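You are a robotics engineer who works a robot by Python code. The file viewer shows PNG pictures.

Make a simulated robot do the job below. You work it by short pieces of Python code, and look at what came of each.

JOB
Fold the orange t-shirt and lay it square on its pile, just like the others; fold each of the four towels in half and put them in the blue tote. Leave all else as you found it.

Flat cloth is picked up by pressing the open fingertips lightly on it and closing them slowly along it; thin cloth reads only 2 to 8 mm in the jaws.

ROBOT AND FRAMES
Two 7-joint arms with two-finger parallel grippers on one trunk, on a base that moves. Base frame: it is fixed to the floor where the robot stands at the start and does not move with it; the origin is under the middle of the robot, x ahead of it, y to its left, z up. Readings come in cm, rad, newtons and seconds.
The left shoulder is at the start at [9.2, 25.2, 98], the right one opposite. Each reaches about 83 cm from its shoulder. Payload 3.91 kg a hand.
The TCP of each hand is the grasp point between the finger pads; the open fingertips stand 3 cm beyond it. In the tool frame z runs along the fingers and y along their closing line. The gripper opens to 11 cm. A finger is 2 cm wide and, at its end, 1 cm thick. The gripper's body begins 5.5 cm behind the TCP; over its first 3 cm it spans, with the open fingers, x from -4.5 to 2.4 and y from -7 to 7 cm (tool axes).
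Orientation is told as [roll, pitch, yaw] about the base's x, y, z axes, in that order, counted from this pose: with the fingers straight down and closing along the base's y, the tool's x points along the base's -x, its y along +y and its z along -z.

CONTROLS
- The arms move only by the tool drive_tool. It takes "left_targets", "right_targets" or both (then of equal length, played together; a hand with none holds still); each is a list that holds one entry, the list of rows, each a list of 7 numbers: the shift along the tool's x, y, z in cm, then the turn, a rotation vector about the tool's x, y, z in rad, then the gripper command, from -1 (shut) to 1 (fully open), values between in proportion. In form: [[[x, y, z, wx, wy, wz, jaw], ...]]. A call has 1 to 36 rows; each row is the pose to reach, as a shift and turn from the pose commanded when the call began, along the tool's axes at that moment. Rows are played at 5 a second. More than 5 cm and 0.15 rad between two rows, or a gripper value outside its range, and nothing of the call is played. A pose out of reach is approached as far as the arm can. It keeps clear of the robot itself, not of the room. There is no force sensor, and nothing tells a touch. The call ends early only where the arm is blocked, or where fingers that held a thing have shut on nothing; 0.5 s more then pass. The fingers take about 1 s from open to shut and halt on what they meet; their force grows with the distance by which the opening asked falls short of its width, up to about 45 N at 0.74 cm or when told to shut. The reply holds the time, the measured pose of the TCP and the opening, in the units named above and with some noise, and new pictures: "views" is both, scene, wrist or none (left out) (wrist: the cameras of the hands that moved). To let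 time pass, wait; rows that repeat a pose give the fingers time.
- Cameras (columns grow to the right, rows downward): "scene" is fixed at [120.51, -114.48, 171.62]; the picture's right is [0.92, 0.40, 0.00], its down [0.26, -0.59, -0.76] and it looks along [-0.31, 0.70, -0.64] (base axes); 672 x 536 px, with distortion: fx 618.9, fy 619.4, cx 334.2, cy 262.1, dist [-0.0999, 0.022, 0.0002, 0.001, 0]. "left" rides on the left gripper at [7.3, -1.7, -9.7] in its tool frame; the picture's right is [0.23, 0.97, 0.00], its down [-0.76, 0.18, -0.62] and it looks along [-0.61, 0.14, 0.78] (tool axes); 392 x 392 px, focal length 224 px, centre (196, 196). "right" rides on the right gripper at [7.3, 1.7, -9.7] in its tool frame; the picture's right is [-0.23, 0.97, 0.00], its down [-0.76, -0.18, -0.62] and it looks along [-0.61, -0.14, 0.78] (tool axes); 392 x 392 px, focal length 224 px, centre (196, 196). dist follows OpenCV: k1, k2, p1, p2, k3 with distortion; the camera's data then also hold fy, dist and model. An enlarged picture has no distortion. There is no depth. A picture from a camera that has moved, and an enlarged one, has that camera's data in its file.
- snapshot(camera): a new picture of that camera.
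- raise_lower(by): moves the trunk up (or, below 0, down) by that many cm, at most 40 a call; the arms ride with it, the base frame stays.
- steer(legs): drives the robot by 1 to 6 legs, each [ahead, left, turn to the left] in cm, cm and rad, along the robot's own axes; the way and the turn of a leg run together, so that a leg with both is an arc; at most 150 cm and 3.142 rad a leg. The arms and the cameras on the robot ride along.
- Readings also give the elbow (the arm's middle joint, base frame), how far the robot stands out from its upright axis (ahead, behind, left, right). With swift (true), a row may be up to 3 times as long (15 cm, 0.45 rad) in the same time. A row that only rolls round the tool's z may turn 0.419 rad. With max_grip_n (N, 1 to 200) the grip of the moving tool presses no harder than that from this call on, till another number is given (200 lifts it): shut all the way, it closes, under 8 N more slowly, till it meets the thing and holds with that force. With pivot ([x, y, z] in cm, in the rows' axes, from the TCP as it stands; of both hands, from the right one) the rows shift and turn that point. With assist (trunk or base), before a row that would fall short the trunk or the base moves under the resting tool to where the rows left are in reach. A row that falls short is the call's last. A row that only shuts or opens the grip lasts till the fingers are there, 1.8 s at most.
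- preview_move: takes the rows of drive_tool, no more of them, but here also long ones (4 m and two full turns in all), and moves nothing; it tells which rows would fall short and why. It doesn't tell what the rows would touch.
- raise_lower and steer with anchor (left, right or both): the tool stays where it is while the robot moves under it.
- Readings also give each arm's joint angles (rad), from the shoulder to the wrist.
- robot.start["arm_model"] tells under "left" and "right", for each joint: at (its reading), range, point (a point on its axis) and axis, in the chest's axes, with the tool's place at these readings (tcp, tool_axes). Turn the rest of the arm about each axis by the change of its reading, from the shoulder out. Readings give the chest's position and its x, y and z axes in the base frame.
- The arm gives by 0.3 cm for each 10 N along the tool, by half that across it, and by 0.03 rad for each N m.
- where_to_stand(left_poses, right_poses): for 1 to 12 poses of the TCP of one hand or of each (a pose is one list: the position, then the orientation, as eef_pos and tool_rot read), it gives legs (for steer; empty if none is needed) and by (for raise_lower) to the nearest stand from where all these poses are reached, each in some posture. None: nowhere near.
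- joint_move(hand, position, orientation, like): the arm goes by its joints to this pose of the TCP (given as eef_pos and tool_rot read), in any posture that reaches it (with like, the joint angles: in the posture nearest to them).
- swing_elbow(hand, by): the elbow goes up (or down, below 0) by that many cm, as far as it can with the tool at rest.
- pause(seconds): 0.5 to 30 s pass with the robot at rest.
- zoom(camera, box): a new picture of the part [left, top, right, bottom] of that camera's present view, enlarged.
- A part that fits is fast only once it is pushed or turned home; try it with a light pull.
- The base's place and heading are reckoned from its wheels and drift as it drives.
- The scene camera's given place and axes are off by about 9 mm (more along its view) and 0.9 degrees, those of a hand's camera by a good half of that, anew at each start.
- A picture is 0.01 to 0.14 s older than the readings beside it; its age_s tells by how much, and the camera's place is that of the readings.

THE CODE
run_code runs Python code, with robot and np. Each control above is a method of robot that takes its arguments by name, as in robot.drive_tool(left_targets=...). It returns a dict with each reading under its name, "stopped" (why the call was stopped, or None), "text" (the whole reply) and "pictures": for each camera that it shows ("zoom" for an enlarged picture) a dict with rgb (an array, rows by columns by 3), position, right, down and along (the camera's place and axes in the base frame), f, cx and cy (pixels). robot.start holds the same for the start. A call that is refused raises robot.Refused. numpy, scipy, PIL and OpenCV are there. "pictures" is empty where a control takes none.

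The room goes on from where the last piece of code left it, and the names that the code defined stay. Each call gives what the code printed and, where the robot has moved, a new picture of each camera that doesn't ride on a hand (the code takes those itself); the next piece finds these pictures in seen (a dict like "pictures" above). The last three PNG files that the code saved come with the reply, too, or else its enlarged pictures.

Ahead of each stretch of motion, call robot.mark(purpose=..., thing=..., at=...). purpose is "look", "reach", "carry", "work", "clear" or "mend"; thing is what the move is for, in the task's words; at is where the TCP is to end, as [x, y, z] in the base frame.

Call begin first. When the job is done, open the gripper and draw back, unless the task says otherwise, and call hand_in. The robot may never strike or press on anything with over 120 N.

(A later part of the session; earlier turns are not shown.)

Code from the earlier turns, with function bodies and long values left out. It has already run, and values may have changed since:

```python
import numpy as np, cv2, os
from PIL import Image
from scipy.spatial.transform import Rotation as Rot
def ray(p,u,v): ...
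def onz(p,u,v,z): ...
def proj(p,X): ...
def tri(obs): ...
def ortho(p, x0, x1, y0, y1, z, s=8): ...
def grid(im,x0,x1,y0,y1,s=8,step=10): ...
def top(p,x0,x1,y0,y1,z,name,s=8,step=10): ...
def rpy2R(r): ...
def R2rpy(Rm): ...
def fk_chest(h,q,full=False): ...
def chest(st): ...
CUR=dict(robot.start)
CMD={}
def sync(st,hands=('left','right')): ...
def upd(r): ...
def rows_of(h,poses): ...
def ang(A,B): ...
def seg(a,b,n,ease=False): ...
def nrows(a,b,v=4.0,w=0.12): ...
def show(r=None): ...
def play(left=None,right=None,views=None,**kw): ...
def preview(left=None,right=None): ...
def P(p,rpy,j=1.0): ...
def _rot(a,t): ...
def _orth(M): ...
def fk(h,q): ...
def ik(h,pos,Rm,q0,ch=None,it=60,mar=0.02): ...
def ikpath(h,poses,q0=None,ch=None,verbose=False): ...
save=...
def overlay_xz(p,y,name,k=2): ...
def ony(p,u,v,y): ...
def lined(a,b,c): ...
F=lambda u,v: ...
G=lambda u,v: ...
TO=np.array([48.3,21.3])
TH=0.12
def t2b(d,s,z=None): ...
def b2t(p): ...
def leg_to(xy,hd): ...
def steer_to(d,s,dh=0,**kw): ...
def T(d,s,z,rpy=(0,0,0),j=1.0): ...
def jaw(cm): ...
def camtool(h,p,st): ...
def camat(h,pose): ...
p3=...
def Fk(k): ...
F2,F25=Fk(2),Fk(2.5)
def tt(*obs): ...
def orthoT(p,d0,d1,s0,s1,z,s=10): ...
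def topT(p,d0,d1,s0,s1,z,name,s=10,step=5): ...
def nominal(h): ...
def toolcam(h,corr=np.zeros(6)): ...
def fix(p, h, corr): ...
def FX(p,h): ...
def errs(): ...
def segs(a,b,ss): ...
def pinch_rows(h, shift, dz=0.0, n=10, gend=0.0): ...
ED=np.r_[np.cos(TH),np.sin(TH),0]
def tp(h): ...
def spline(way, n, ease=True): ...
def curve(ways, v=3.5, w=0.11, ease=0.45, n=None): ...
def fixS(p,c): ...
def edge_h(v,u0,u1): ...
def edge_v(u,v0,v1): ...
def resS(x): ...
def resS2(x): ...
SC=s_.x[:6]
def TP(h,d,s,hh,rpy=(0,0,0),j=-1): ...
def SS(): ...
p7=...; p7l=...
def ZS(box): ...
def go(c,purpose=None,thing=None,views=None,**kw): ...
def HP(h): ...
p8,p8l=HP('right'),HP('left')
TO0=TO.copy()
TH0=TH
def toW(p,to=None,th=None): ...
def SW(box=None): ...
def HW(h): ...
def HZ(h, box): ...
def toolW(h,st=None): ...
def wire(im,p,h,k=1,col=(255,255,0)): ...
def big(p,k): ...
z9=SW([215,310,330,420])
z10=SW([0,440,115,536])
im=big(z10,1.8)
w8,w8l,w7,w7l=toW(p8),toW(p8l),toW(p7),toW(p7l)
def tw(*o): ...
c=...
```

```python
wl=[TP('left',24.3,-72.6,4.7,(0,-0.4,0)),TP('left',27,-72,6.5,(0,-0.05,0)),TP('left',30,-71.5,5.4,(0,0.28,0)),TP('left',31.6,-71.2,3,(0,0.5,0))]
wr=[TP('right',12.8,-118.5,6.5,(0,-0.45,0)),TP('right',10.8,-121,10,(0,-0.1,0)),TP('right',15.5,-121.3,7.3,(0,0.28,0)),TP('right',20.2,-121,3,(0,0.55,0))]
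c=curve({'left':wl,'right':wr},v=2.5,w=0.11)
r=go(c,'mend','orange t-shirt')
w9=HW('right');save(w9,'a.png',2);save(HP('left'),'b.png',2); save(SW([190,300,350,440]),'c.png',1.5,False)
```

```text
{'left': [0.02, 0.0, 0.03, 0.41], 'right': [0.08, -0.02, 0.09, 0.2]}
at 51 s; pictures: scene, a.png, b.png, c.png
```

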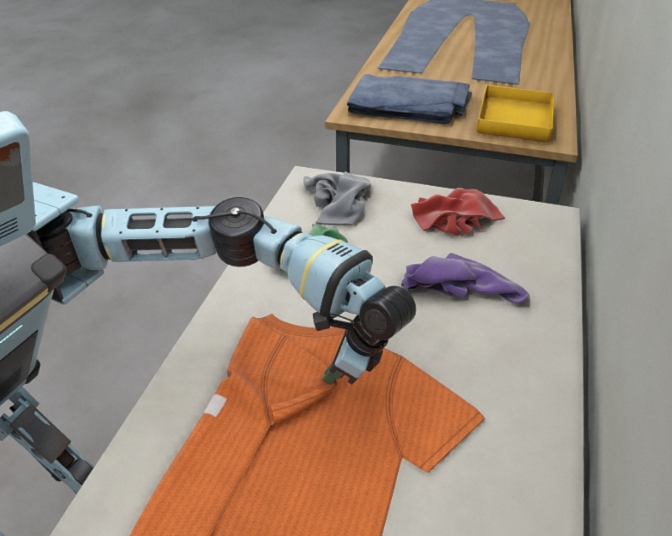

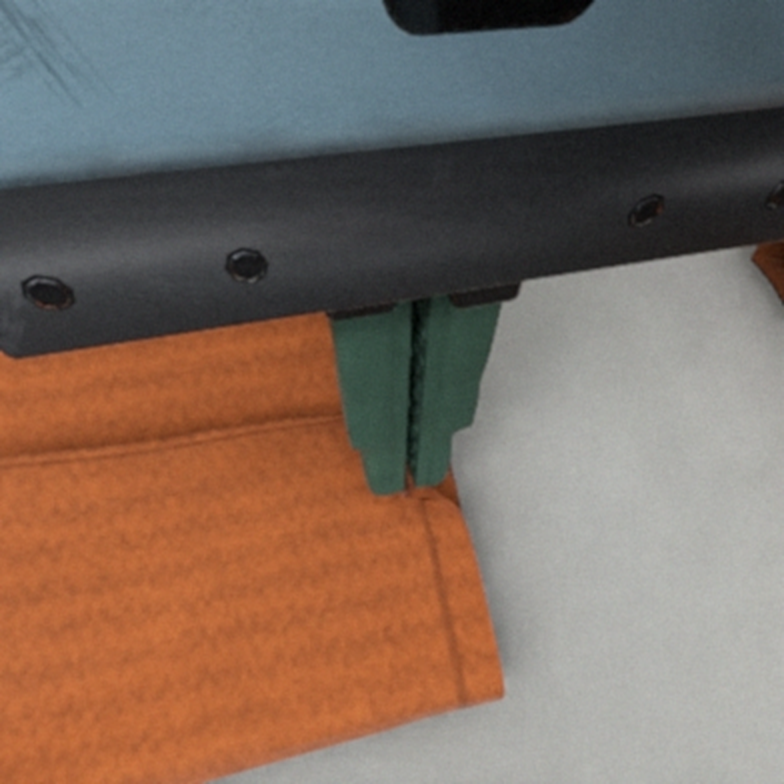

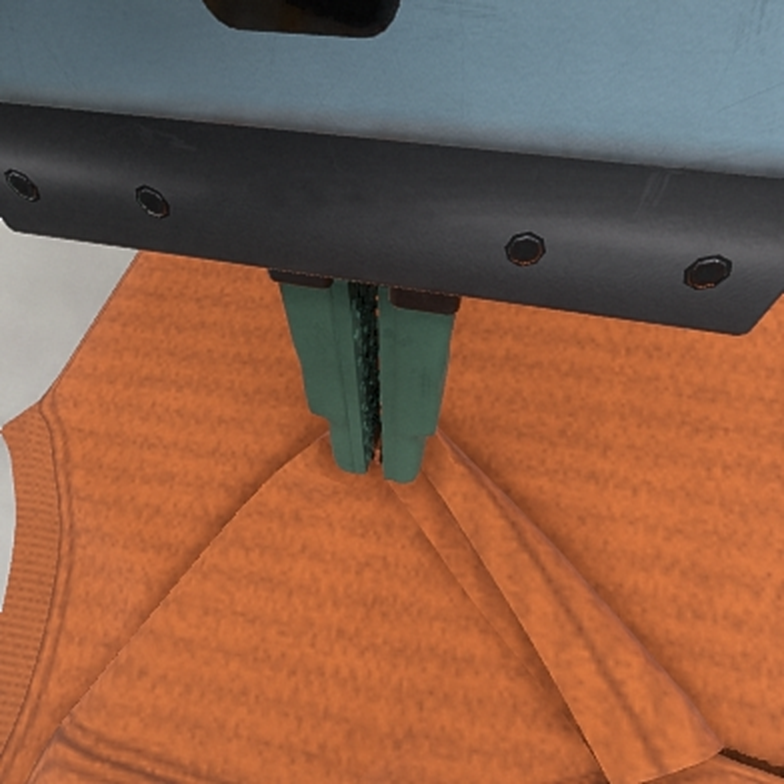

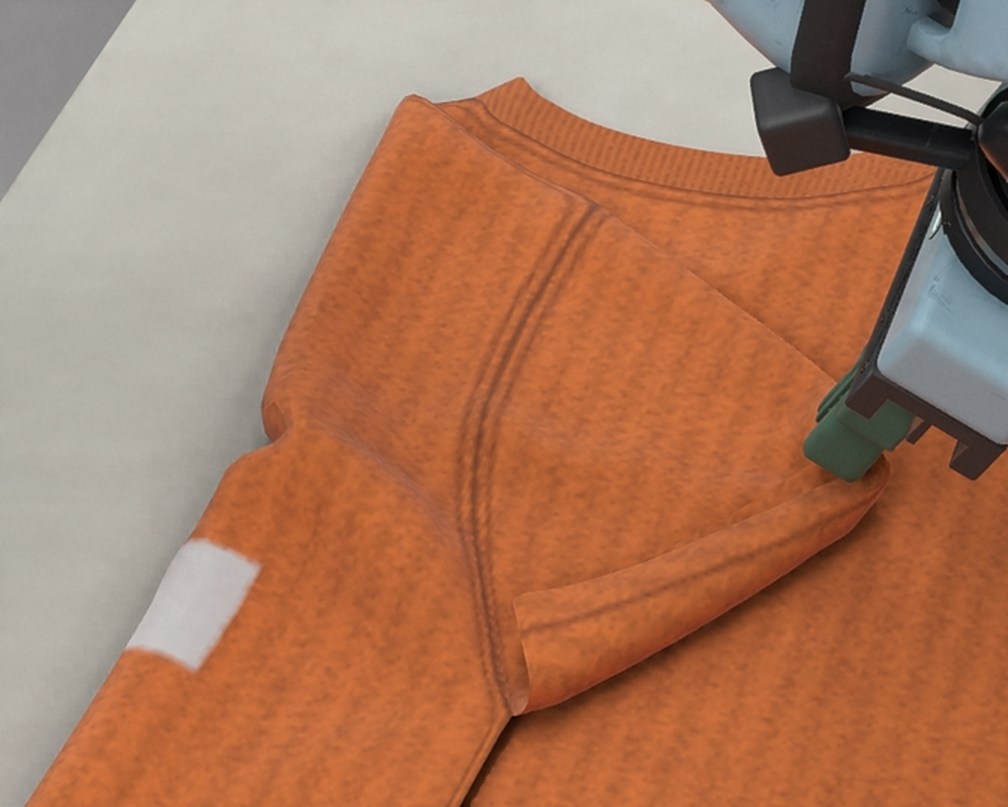

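```python
def orthoW(p,d0,d1,s0,s1,z,s=10):
    ds=d1-(np.arange(int((d1-d0)*s))+0.5)/s; ss=s1-(np.arange(int((s1-s0)*s))+0.5)/s
    Sg,Dg=np.meshgrid(ss,ds)
    Pp=np.stack([Dg.ravel(),Sg.ravel(),np.full(Dg.size,z)],1)
    uv=(proj(p,Pp)-0.5).astype(np.float32)
    dz=(Pp-np.array(p['position']))@np.array(p['along']); uv[dz<1]=-10
    if p.get('dist') is not None:
        rr=np.linalg.norm(np.cross(Pp-np.array(p['position']),p['along']),axis=1)/np.maximum(dz,1e-3); uv[rr>0.9]=-10
    return cv2.remap(np.ascontiguousarray(p['rgb']),uv[:,0].reshape(Dg.shape),uv[:,1].reshape(Dg.shape),cv2.INTER_CUBIC)
def topW(p,d0,d1,s0,s1,z,name,s=10,step=5):
    im=grid(orthoW(p,d0,d1,s0,s1,z,s),d0,d1,s0,s1,s,step); Image.fromarray(im).save(name)
topW(SW([100,290,500,536]),0,65,-115,-45,80.8,'a.png',s=15)
print([onz(w9,*F2(u,v),81) for u,v in((504,695),(350,740),(200,783),(0,463),(340,417))])
for zt in(82.5,83.5,84.5):
    print(zt,[b2t(onz(FX(p3,'right'),*F25(u,v),zt)) for u,v in((366,570),(450,495),(535,432),(585,388),(697,812),(750,700),(810,567),(843,492))])
```

```text
[array([  11.35, -123.23,   81.  ]), array([  11.33, -117.72,   81.  ]), array([  11.34, -112.86,   81.  ]), array([  22.64, -107.99,   81.  ]), array([  22.08, -119.32,   81.  ])]
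82.5 [array([  32.98, -143.38,   82.5 ]), array([  33.75, -153.86,   82.5 ]), array([  33.44, -165.97,   82.5 ]), array([  33.98, -175.68,   82.5 ]), array([   4.91, -144.57,   82.5 ]), array([   5.36, -152.92,   82.5 ]), array([   6.27, -166.44,   82.5 ]), array([   7.03, -176.79,   82.5 ])]
83.5 [array([  32.24, -143.  ,   83.5 ]), array([  32.99, -153.19,   83.5 ]), array([  32.69, -164.96,   83.5 ]), array([  33.22, -174.41,   83.5 ]), array([   4.96, -144.16,   83.5 ]), array([   5.4 , -152.28,   83.5 ]), array([   6.29, -165.42,   83.5 ]), array([   7.02, -175.48,   83.5 ])]
84.5 [array([  31.51, -142.63,   84.5 ]), array([  32.24, -152.52,   84.5 ]), array([  31.95, -163.96,   84.5 ]), array([  32.46, -173.13,   84.5 ]), array([   5.01, -143.75,   84.5 ]), array([   5.43, -151.64,   84.5 ]), array([   6.3, -164.4,   84.5]), array([   7.01, -174.17,   84.5 ])]
at 51 s; pictures: a.png
```

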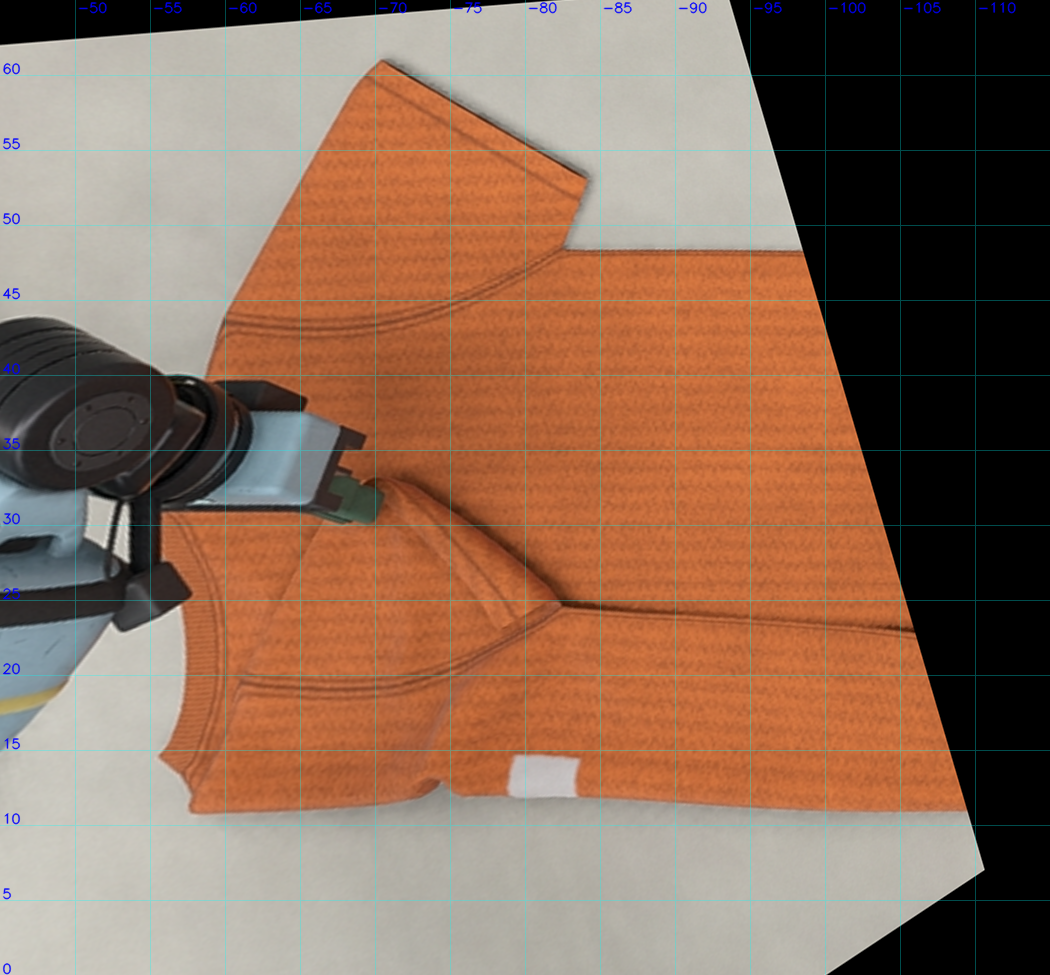

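```python
wl=[TP('left',24,-70.8,9.5,(0,0.35,0)),TP('left',14,-70.3,16.3,(0,0.1,0)),TP('left',5.5,-70,15,(0,0,0)),TP('left',9.5,-70,17,(0,0.05,0)),TP('left',18,-70.3,12.3,(0,0.28,0)),TP('left',24,-70.5,6.3,(0,0.48,0)),TP('left',26.8,-70.6,3,(0,0.6,0))]
wr=[TP('right',16,-121.2,6.3,(0,0.35,0)),TP('right',11,-121.4,8.2,(0,0.1,0)),TP('right',6.8,-121.5,6.6,(0,-0.1,0)),TP('right',9.6,-121.5,7.9,(0,0.05,0)),TP('right',13,-121.4,6.6,(0,0.28,0)),TP('right',15.6,-121.2,4.4,(0,0.48,0)),TP('right',16.7,-121.1,2.8,(0,0.6,0))]
c=curve({'left':wl,'right':wr},v=3.2,w=0.11,ease=0.3)
print(len(c['left']),ikpath('left',c['left']),ikpath('right',c['right']))
r=go(c,'mend','orange t-shirt')
w9=HW('right');save(w9,'a.png',2);save(HP('left'),'b.png',2); topW(SW([100,290,500,536]),0,65,-115,-45,80.8,'c.png',s=15)
```

```text
20 (array([ 2.33,  0.72, -2.12,  1.07,  2.18, -1.82,  0.46]), np.float64(0.0021608233540763183), array([ 66.81, -36.65, 109.25])) (array([ 2.3 ,  0.21, -2.06,  1.06, -0.89,  1.78, -2.6 ]), np.float64(0.0026019379292226935), array([  66.81, -111.7 ,  109.61]))
{'left': [-0.02, 0.04, 0.05, 0.31], 'right': [0.07, -0.04, 0.12, 0.2]}
at 56 s; pictures: scene, a.png, b.png, c.png
```

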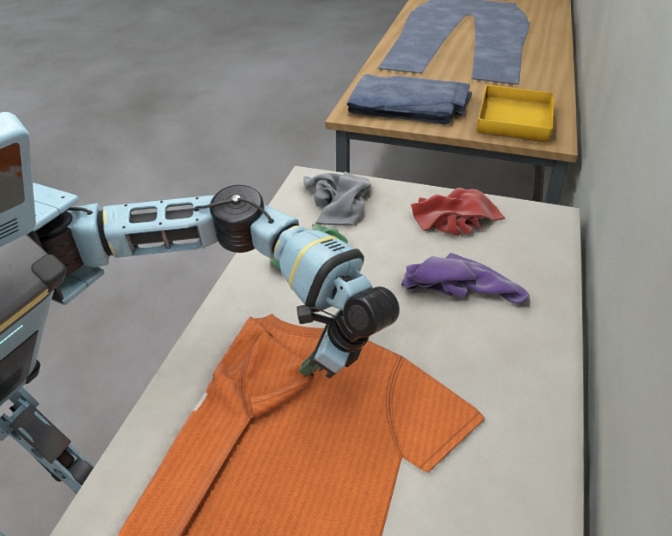

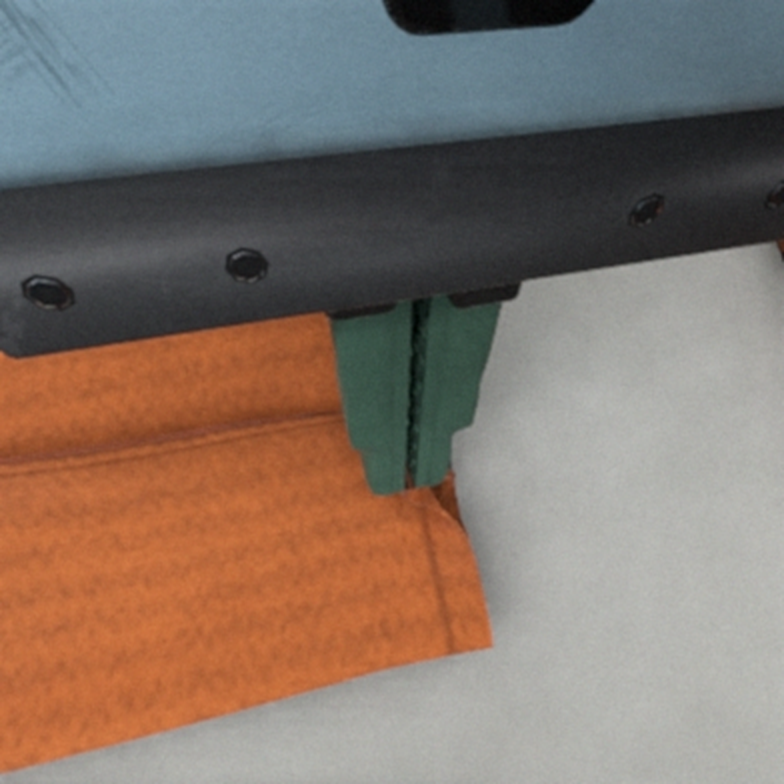

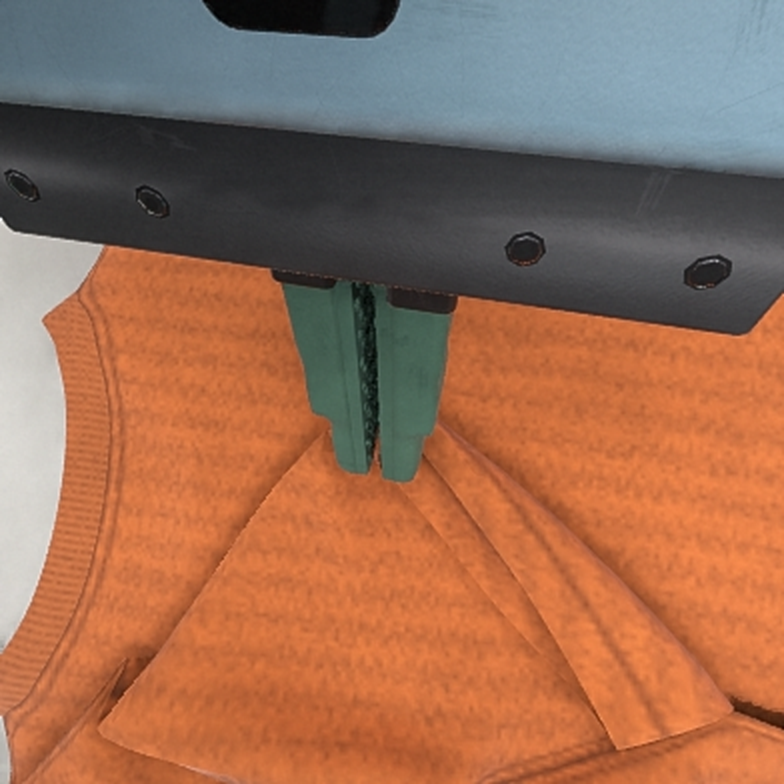

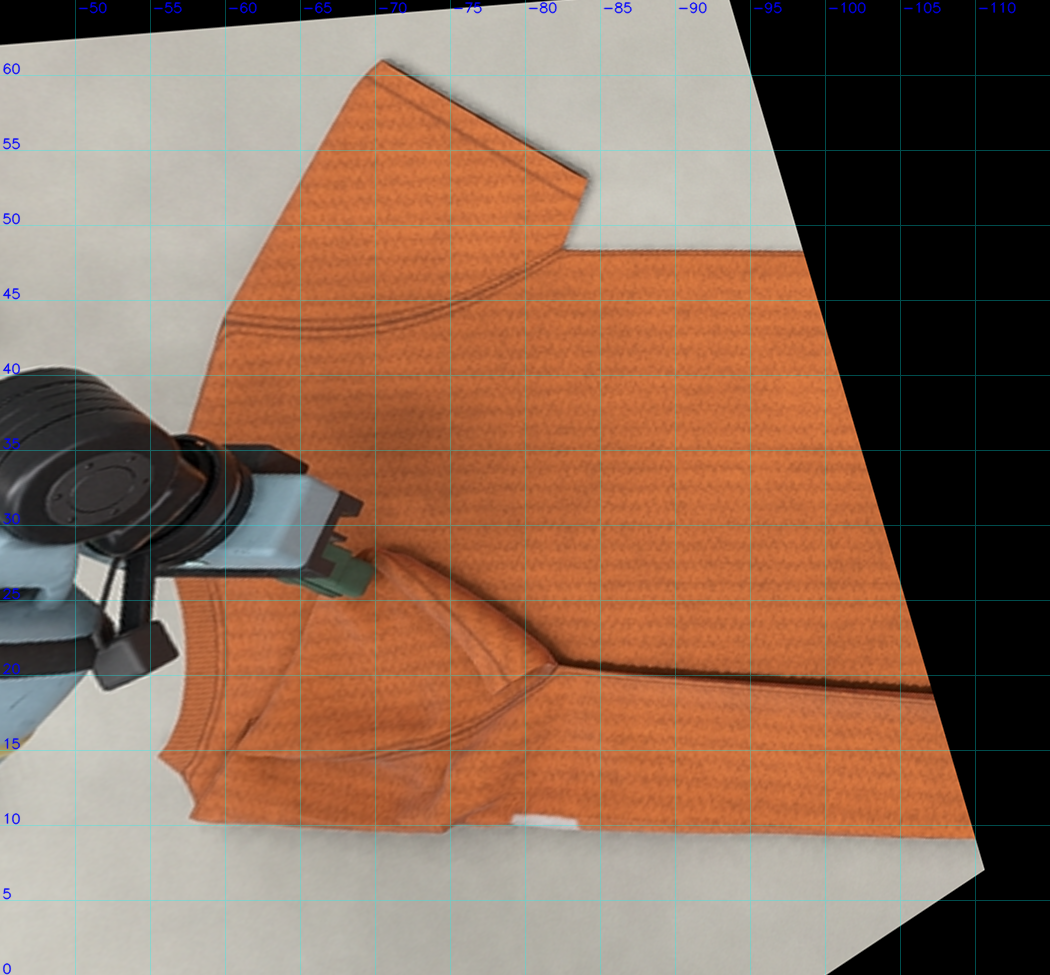

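```python
wl=[TP('left',27.2,-70.6,2.8,(0,0.6,0),jaw(1.8)),TP('left',29.5,-70.6,4.2,(0,0.45,0),jaw(3.5)),TP('left',34,-70.5,10,(0,0.0,0),jaw(4))]
wr=[TP('right',17.1,-121.1,2.6,(0,0.6,0),jaw(1.8)),TP('right',19.5,-121.1,4,(0,0.45,0),jaw(3.5)),TP('right',25,-121.3,10,(0,0.0,0),jaw(4))]
c=curve({'left':wl,'right':wr},v=3,w=0.11,ease=0.3)
r=go(c,'clear','orange t-shirt'); show()
w10=HW('right');w10l=HW('left');save(w10,'a.png',2);save(w10l,'b.png',2); topW(SW([100,290,500,536]),0,65,-115,-45,80.8,'c.png',s=15)
```

```text
{'left': [-0.0, 0.03, 0.14, 4.11], 'right': [-0.0, -0.02, 0.21, 3.88]}
left [ 90.49 -44.59  93.29] [ 0.   -0.    0.12] gap 4.11 err [-0.01  0.03  0.14] q [ 2.42  0.92 -1.8   1.39  1.73 -1.59  0.65] elb [ 62.49 -31.61 110.99]
right [ 87.64 -96.16  93.61] [ 0.   -0.01  0.12] gap 3.88 err [-0.   -0.03  0.21] q [ 2.39  0.38 -1.76  1.32 -1.32  1.53 -2.44] elb [  64.6 -116.8  112.9]
t 57.9 base [28.39, -78.5, -0.082] chest [34.85, -79.3, 106.59] stopped None
at 58 s; pictures: scene, a.png, b.png, c.png
```

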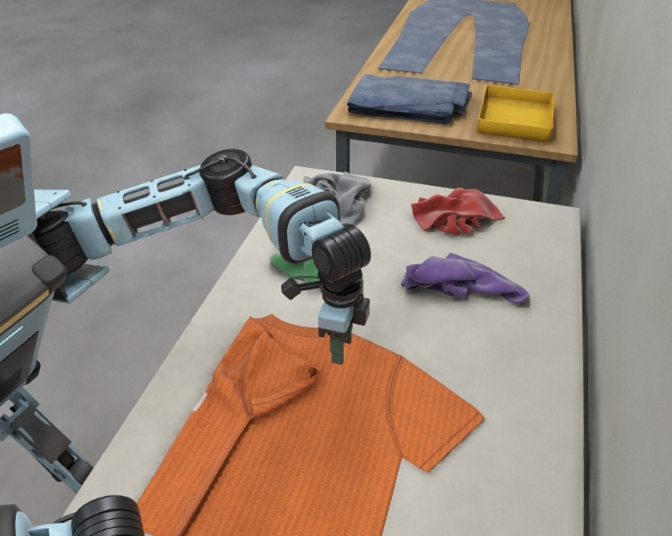

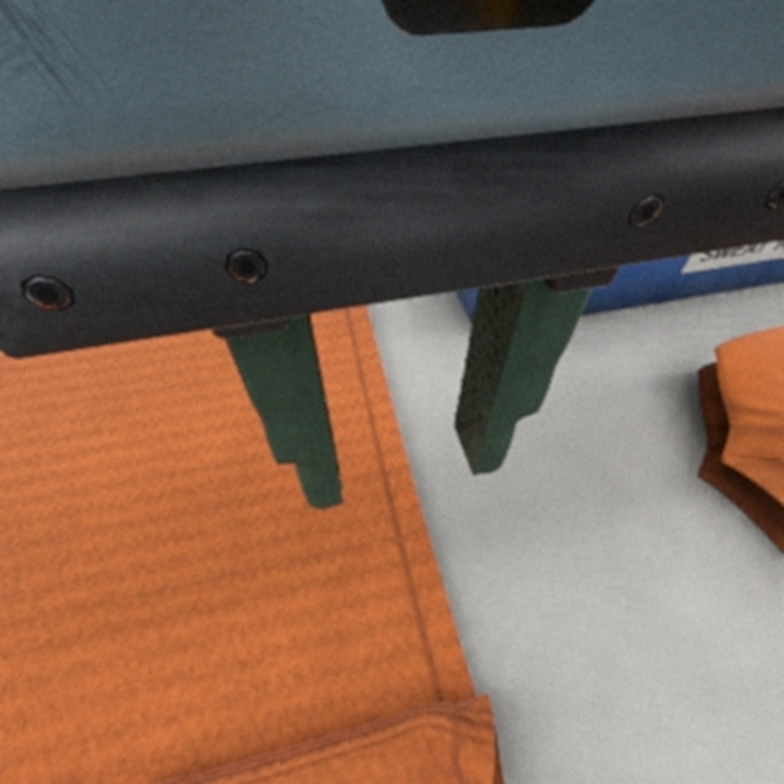

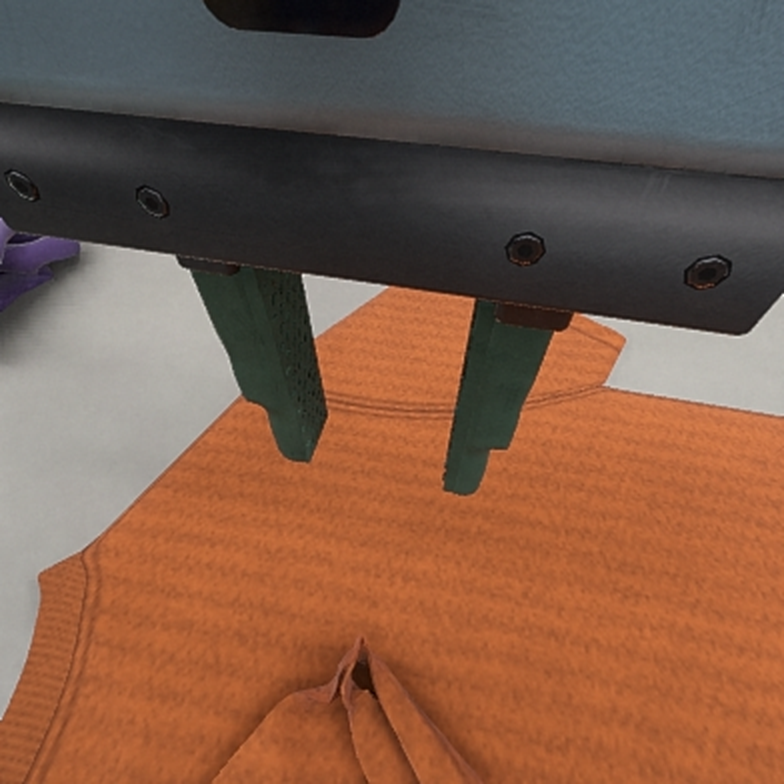

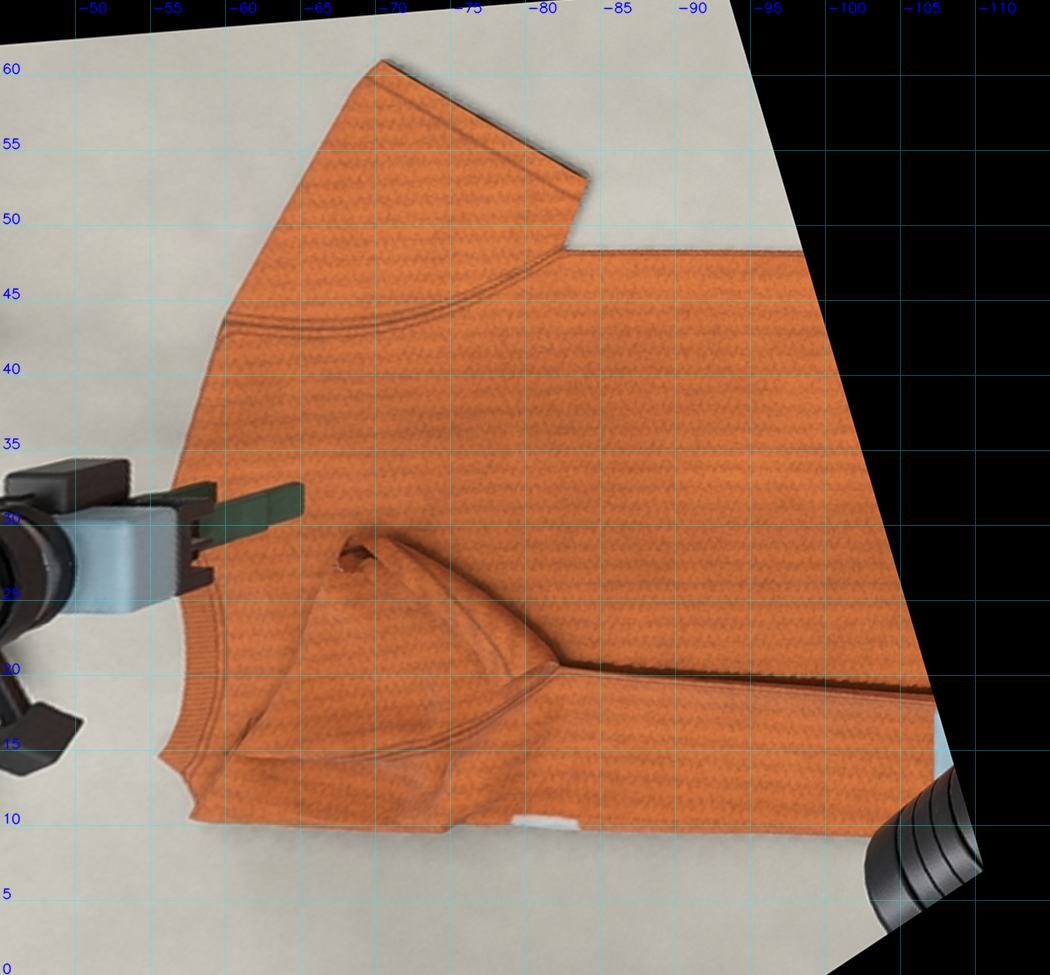

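```python
def chest_at(d,s,dh,dz=0):
    x,y,h=CUR['robot x, y, heading']; cp,cR=chest(CUR)
    Rz=Rot.from_euler('z',TH+dh-h).as_matrix()
    return np.r_[t2b(d,s),0]+Rz@(cp-[x,y,0])+[0,0,dz],Rz@cR
def chk(h,ways,ch=None,q0=None,show=True):
    q=np.array(CUR[h+'_joint angles'] if q0 is None else q0); 
    for i,w in enumerate(ways):
        pp=[w] if i==0 else seg(ways[i-1],w,nrows(ways[i-1],w,6,0.25))
        worst=0
        for p in pp:
            q,e,a,el=ik(h,p[0],p[1],q,ch,it=60 if i==0 else 25); worst=max(worst,e+20*a)
        if show: print(h,b2t(w[0]),'q',q,'err %.2f'%worst,'elb',b2t(el))
    return q
Y=-np.pi/2
for stand in((-16,-96,-0.15),(-15,-97,-0.18)):
    ch=chest_at(*stand)
    chk('left',[TP('left',49,-72,10),TP('left',58.2,-70.5,0,(0,0,Y)),TP('left',37,-70.5,18,(0,0,Y)),TP('left',19,-70.5,2.5,(0,0,Y)),TP('left',16,-70.5,3,(0,0,Y))],ch)
    chk('right',[TP('right',41,-121,10),TP('right',45.5,-122,0,(0,0,Y)),TP('right',37,-122,7,(0,0,Y)),TP('right',30,-122,2.5,(0,0,Y))],ch)
print([onz(w10,*F2(u,v),80.3) for u,v in((367,305),(420,510),(475,690))],onz(w10l,*F2(626,340),80.4),onz(w10l,*F2(606,387),80.4))
```

```text
left [ 49.   -72.    93.15] q [ 2.4   0.8  -1.79  1.36  1.75 -1.58  0.69] err 0.00 elb [ 23.49 -54.64 111.33]
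left [ 58.2  -70.5   83.15] q [ 2.14  0.5  -1.75  0.67  1.71 -1.46 -1.26] err 0.00 elb [ 28.17 -63.92 105.03]
left [ 37.   -70.5  101.15] q [ 2.63  1.06 -1.75  1.84  1.87 -1.75 -0.63] err 0.00 elb [ 16.85 -47.95 113.92]
left [ 19.   -70.5   85.65] q [ 2.36  1.39 -1.84  2.49  1.62 -1.52 -0.32] err 3.06 elb [  9.48 -42.07 106.62]
left [ 16.   -70.5   86.15] q [ 2.27  1.41 -1.73  2.49  1.7  -1.57 -0.34] err 6.14 elb [  9.03 -41.87 106.09]
right [  41.  -121.    93.4] q [ 2.4   0.47 -1.77  1.38 -1.33  1.53 -2.41] err 0.00 elb [  16.12 -139.26  112.8 ]
right [  45.5 -122.    83.4] q [ 2.26  0.35 -1.92  1.12 -1.33  1.35 -1.  ] err 0.00 elb [  18.62 -135.93  108.44]
right [  37.  -122.    90.4] q [ 2.45  0.57 -1.9   1.6  -1.31  1.41 -0.76] err 0.00 elb [  13.95 -142.09  113.65]
right [  30.  -122.    85.9] q [ 2.44  0.7  -1.97  1.91 -1.42  1.31 -0.57] err 0.00 elb [  11.39 -145.45  112.44]
left [ 49.   -72.    93.15] q [ 2.42  0.9  -1.79  1.45  1.74 -1.59  0.72] err 0.00 elb [ 23.88 -54.09 111.14]
left [ 58.2  -70.5   83.15] q [ 2.16  0.64 -1.76  0.85  1.7  -1.45 -1.19] err 0.00 elb [ 28.75 -61.86 105.53]
left [ 37.   -70.5  101.15] q [ 2.64  1.15 -1.73  1.9   1.86 -1.78 -0.62] err 0.00 elb [ 17.22 -47.93 112.88]
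left [ 19.   -70.5   85.65] q [ 2.33  1.5  -1.81  2.49  1.65 -1.55 -0.39] err 4.61 elb [  8.98 -42.54 105.83]
left [ 16.   -70.5   86.15] q [ 2.24  1.52 -1.71  2.49  1.73 -1.59 -0.42] err 7.67 elb [  8.15 -42.25 105.57]
right [  41.  -121.    93.4] q [ 2.4   0.42 -1.77  1.39 -1.33  1.53 -2.39] err 0.00 elb [  16.59 -139.87  112.95]
right [  45.5 -122.    83.4] q [ 2.27  0.3  -1.92  1.14 -1.33  1.34 -0.97] err 0.00 elb [  19.01 -136.59  108.59]
right [  37.  -122.    90.4] q [ 2.45  0.52 -1.9   1.61 -1.3   1.4  -0.73] err 0.00 elb [  14.49 -142.63  113.95]
right [  30.  -122.    85.9] q [ 2.44  0.64 -1.97  1.92 -1.41  1.29 -0.54] err 0.00 elb [  12.13 -145.89  112.82]
[array([  44.64, -123.52,   80.3 ]), array([  27.59, -123.09,   80.3 ]), array([  19.31, -123.23,   80.3 ])] [ 51.84 -83.44  80.4 ] [ 47.15 -81.78  80.4 ]
at 58 s; pictures: none, as the robot has not moved
```

```python
robot.mark(purpose='reach',thing='orange t-shirt',at=list(map(float,t2b(58,-70.5,88))))
r=steer_to(-16.8,-96,-0.15); print(tp('left'),tp('right'))
c=curve({'left':[TP('left',57.3,-70.5,5,(0,0,Y),jaw(4))],'right':[TP('right',45.5,-121.8,5,(0,0,Y),jaw(4))]},v=3,w=0.13,ease=0.2)
r=go(c,'reach','orange t-shirt'); show()
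w11=HW('right');w11l=HW('left');save(w11,'a.png',2.5);save(w11l,'b.png',2.5)
z11=SW([400,330,530,460]); im=big(z11,1.5); wire(im,z11,'left',1.5); Image.fromarray(im).save('c.png')
```

```text
base in table frame [-16.33 -96.38] -0.147
[ 47.97 -66.42  93.21] [  41.75 -117.62   93.49]
{'left': [-0.06, 0.0, 0.07, 4.11], 'right': [0.08, -0.03, 0.04, 3.88]}
left [113.57 -41.84  88.22] [-0.    0.   -1.45] gap 4.11 err [-0.06 -0.01  0.07] q [ 2.22  0.54 -1.73  0.75  1.7  -1.55 -1.22] elb [ 83.1  -37.69 107.62]
right [108.14 -94.2   88.44] [-0.    0.   -1.46] gap 3.88 err [ 0.09 -0.02  0.04] q [ 2.33  0.34 -1.89  1.1  -1.29  1.43 -1.  ] elb [  82.71 -111.31  110.9 ]
t 62.7 base [43.68, -76.33, -0.027] chest [50.16, -76.56, 106.73] stopped None
at 63 s; pictures: scene, a.png, b.png, c.png
```

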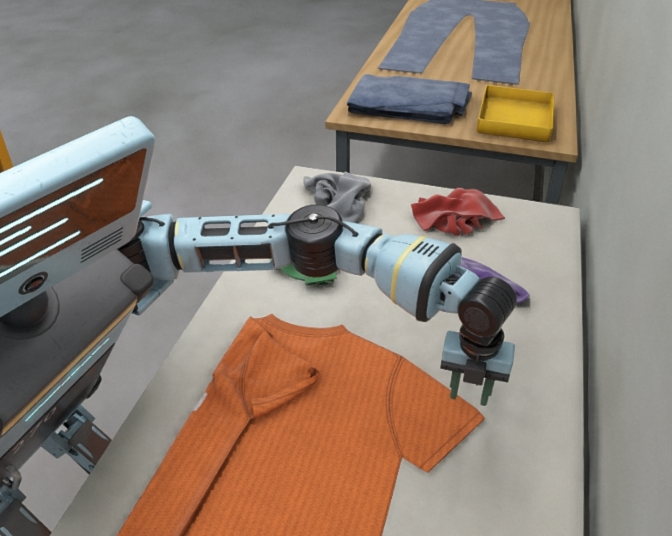

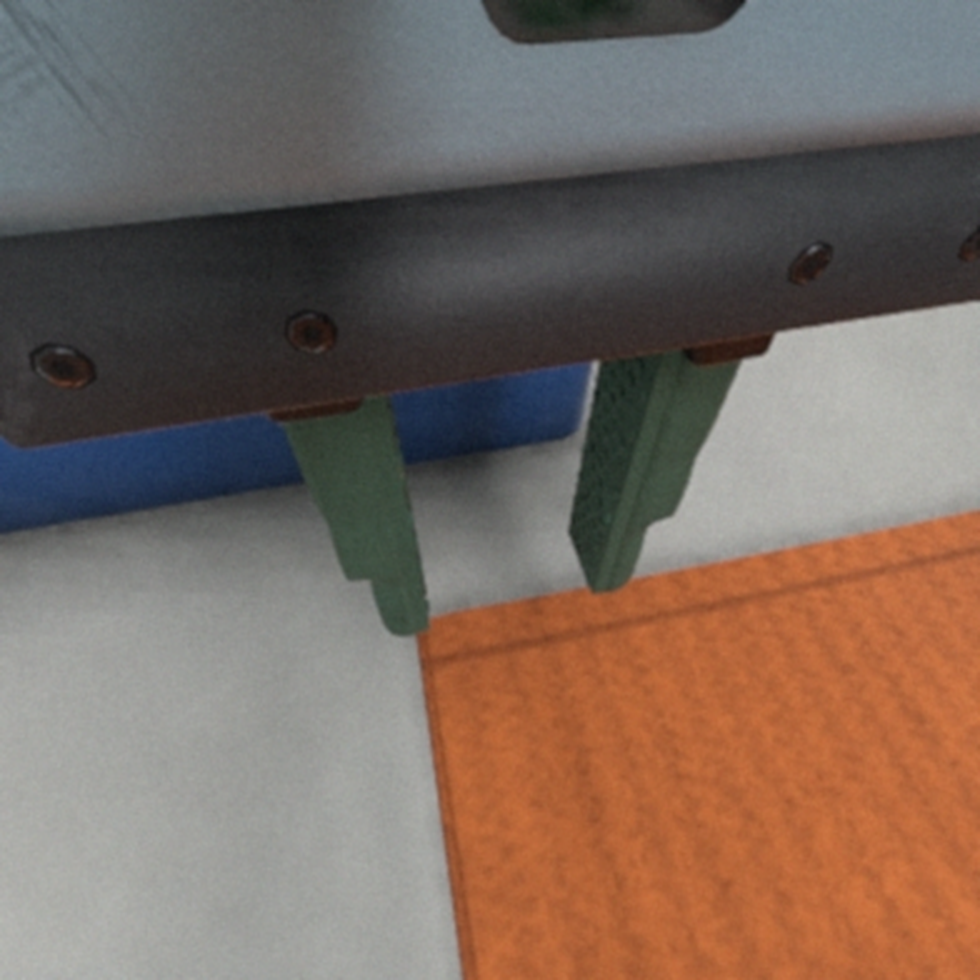

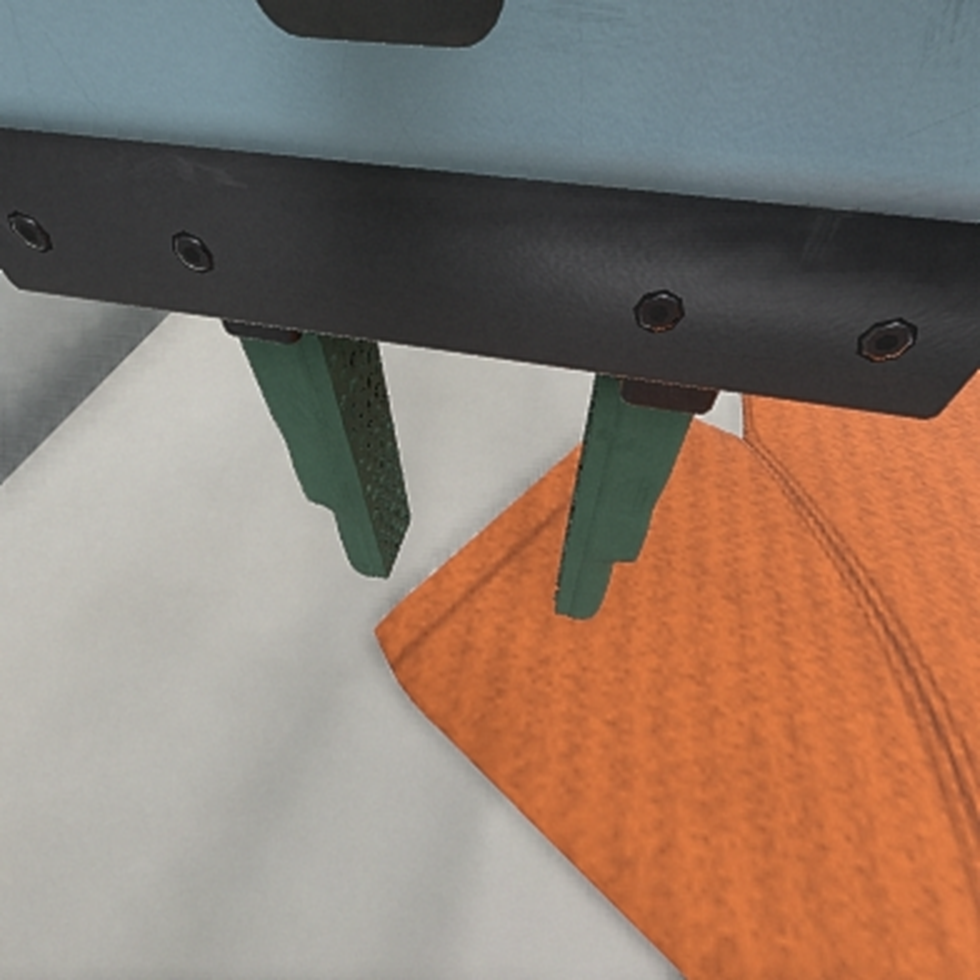

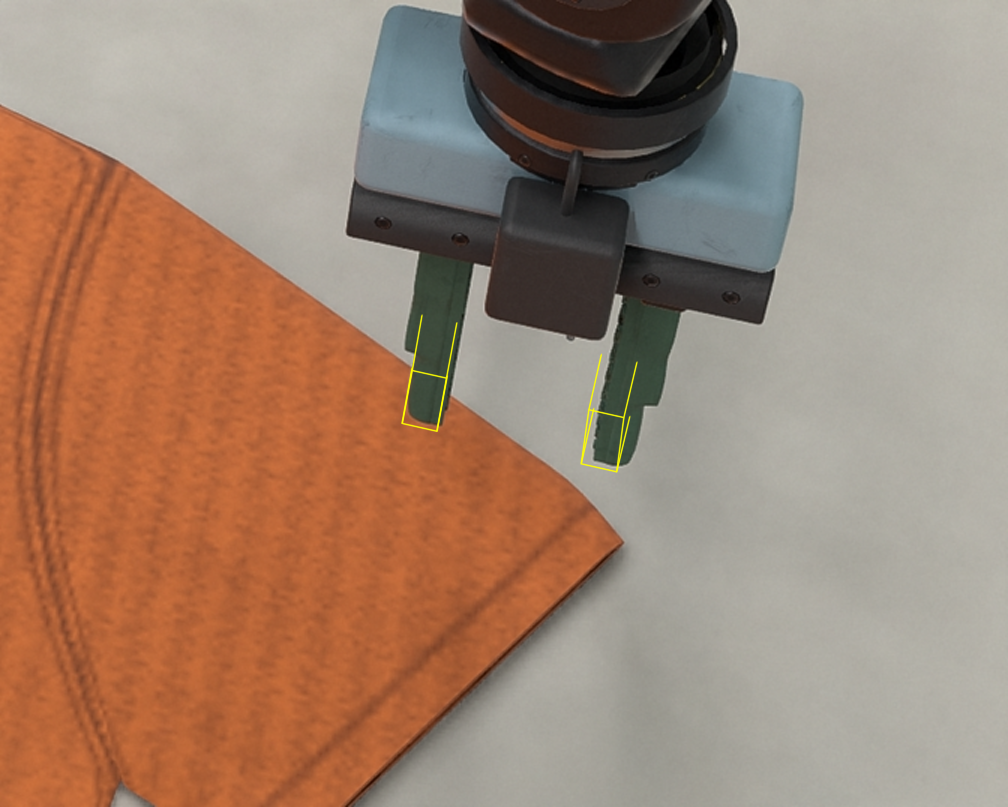

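```python
tipL=onz(w11l,*F25(374,632),80.3); print('tip',tipL,'pit',onz(w11l,*F25(744,438),80.3))
print('side',[onz(w11,*F25(u,v),80.3) for u,v in((420,660),(462,979))],'hem',[onz(w11,*F25(u,v),80.3) for u,v in((432,617),(979,511))],'tote',[onz(w11,*F25(u,v),80.1) for u,v in((0,533),(570,436))])
```

```text
tip [ 60.47 -69.86  80.3 ] pit [ 48.24 -81.51  80.3 ]
side [array([  47.99, -122.28,   80.3 ]), array([  48.23, -114.42,   80.3 ])] hem [array([  47.37, -123.67,   80.3 ]), array([  25.87, -123.22,   80.3 ])] tote [array([  62.65, -130.88,   80.1 ]), array([  40.04, -130.86,   80.1 ])]
at 63 s; pictures: none, as the robot has not moved
```

```python
def press(targets,purpose,thing,ss=(0.35,0.65,0.85,0.95,1),views=None):
    c={h:segs(CMD[h],t,ss) for h,t in targets.items()}
    return go(c,purpose,thing,views=views)
r=press({'left':TP('left',57.25,-70.1,-0.15,(0,0,Y),jaw(4)),'right':TP('right',45.15,-122.3,-0.15,(0,0,Y),jaw(4))},'reach','orange t-shirt')
save(HW('right'),'a.png',2);save(HW('left'),'b.png',2)
```

```text
{'left': [-0.08, 0.02, 0.28, 3.84], 'right': [0.01, 0.01, 0.36, 3.88]}
at 64 s; pictures: scene, a.png, b.png
```

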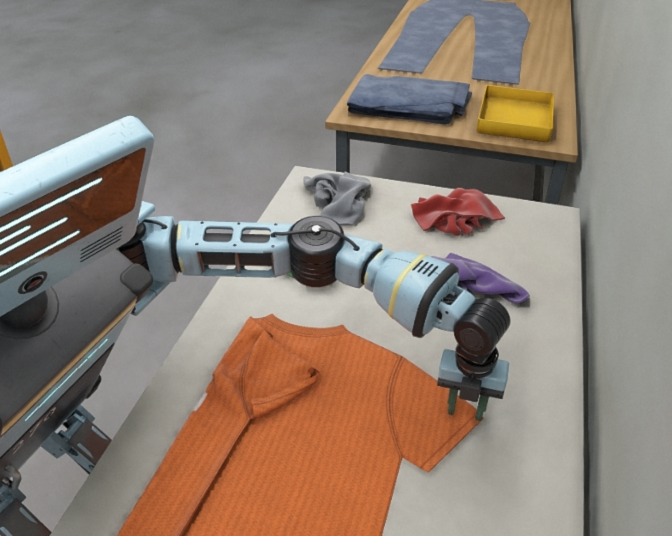

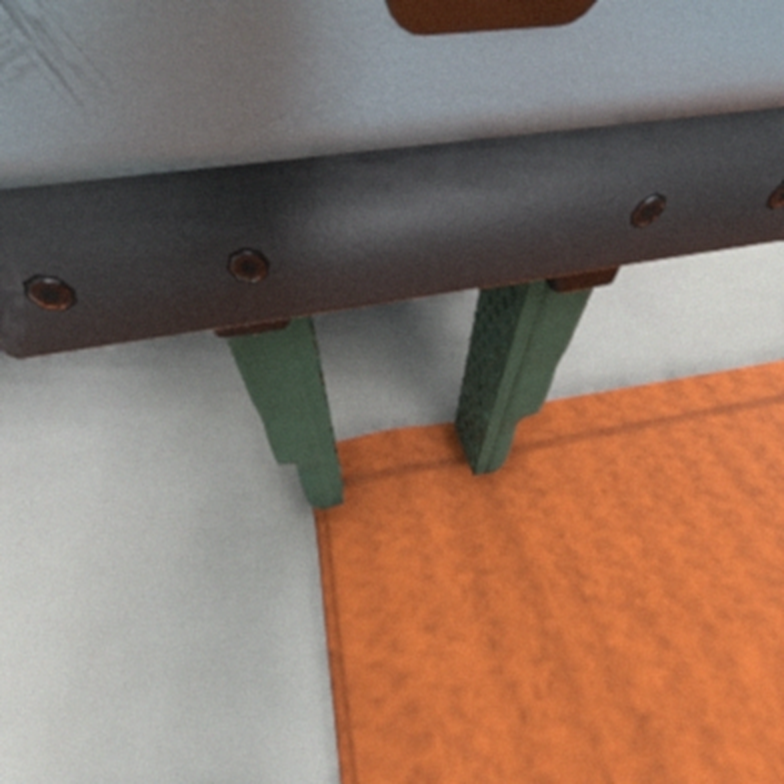

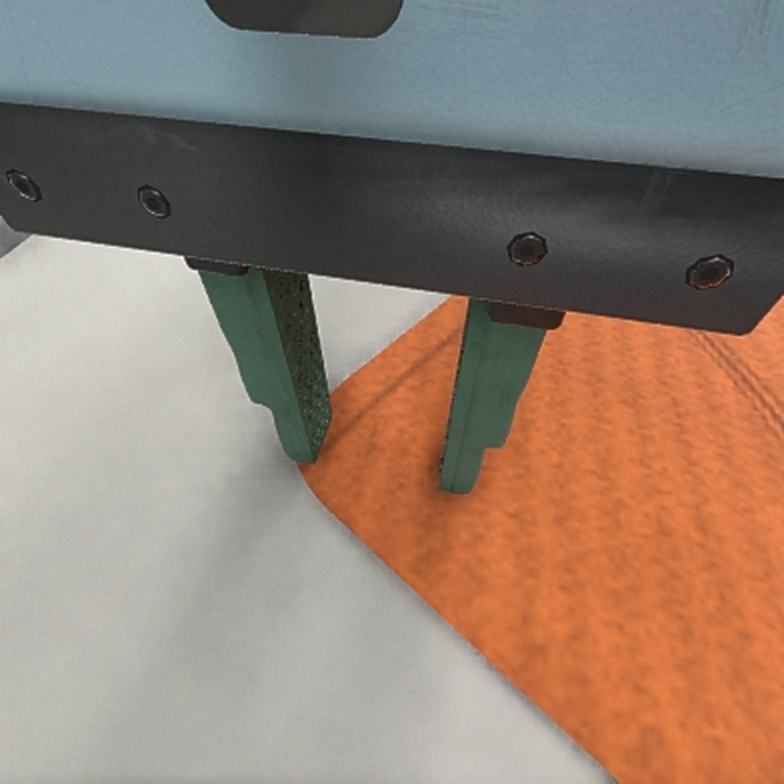

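```python
r=play(pinch_rows('left',-1.65*ED,0.0,n=7),pinch_rows('right',-1.65*ED,0.05,n=7)); print(errs())
save(HW('right'),'a.png',2);save(HW('left'),'b.png',2); save(SW([400,330,530,460]),'c.png',1.3,False)
```

```text
{'left': [0.02, -0.02, 0.34, 0.27], 'right': [0.01, 0.02, 0.32, 0.54]}
at 66 s; pictures: scene, a.png, b.png, c.png
```

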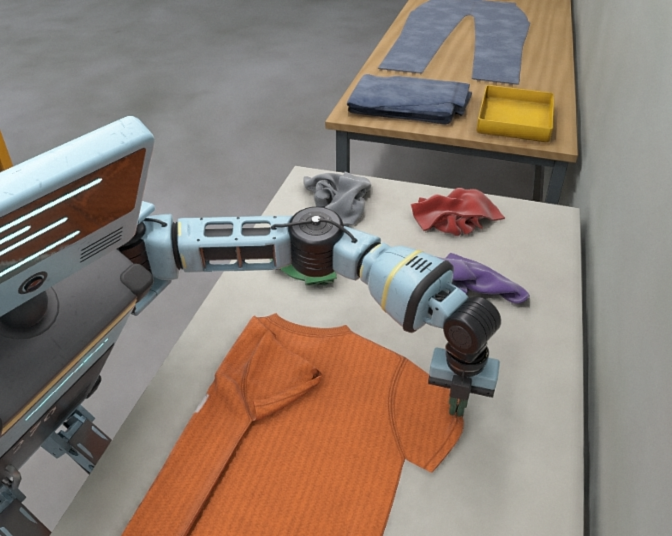

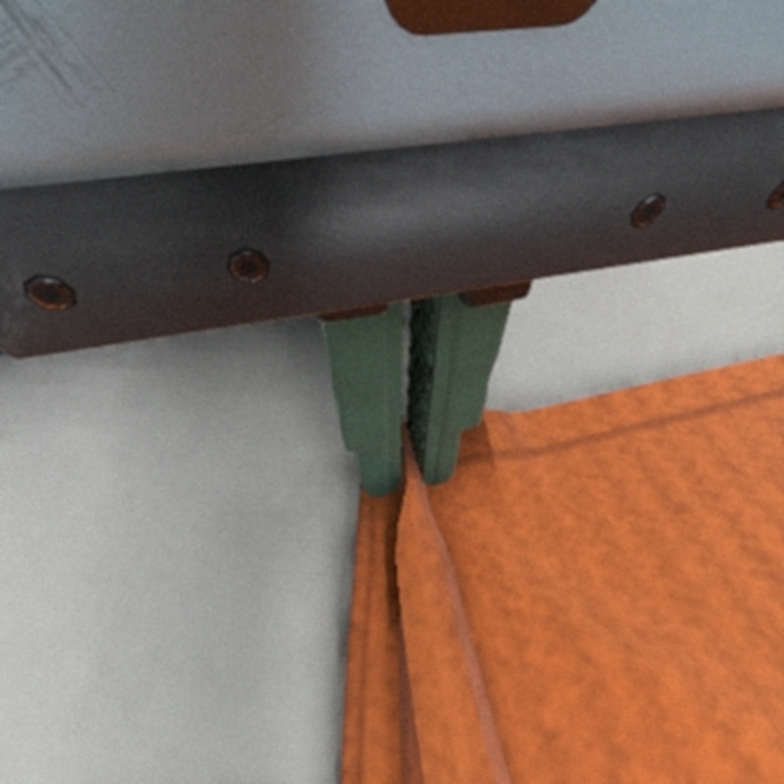

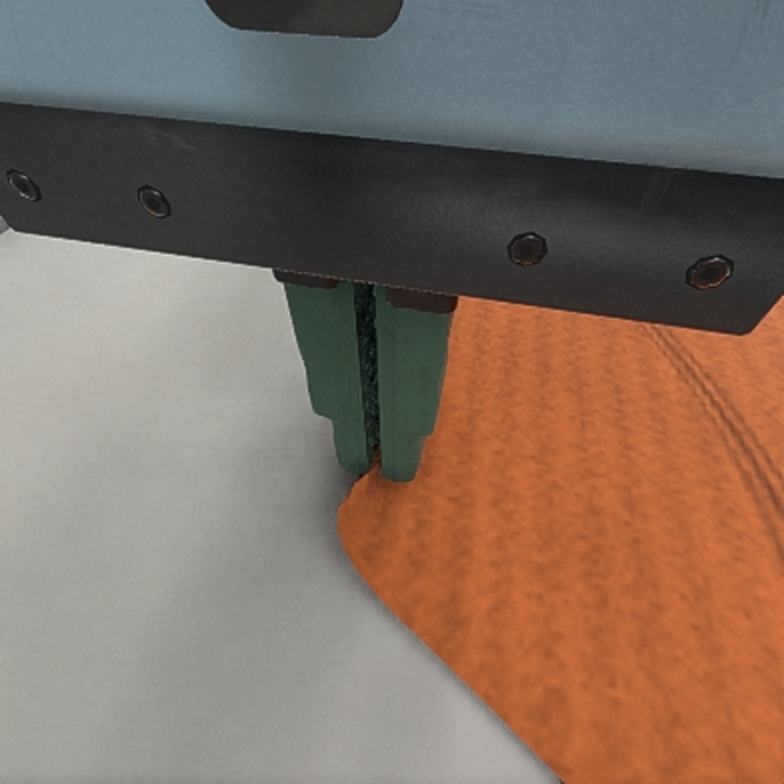

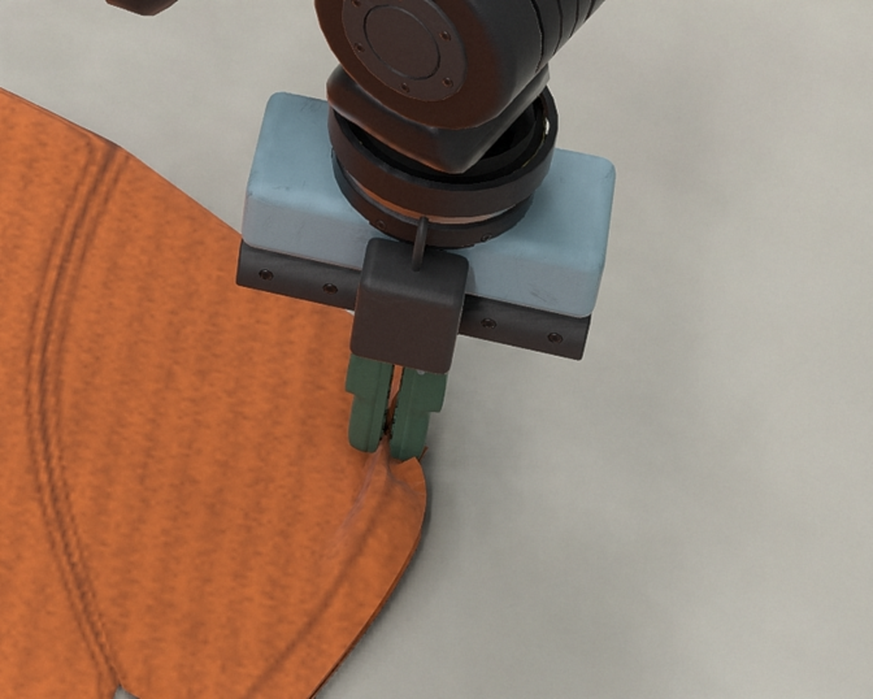

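```python
save(SW([435,385,485,435]),'a.png',1.3,False); save(HZ('left',[150,190,240,280]),'b.png',2)
topW(SW([100,290,500,536]),0,65,-115,-45,80.8,'c.png',s=15)
```

```text
at 66 s; pictures: a.png, b.png, c.png
```

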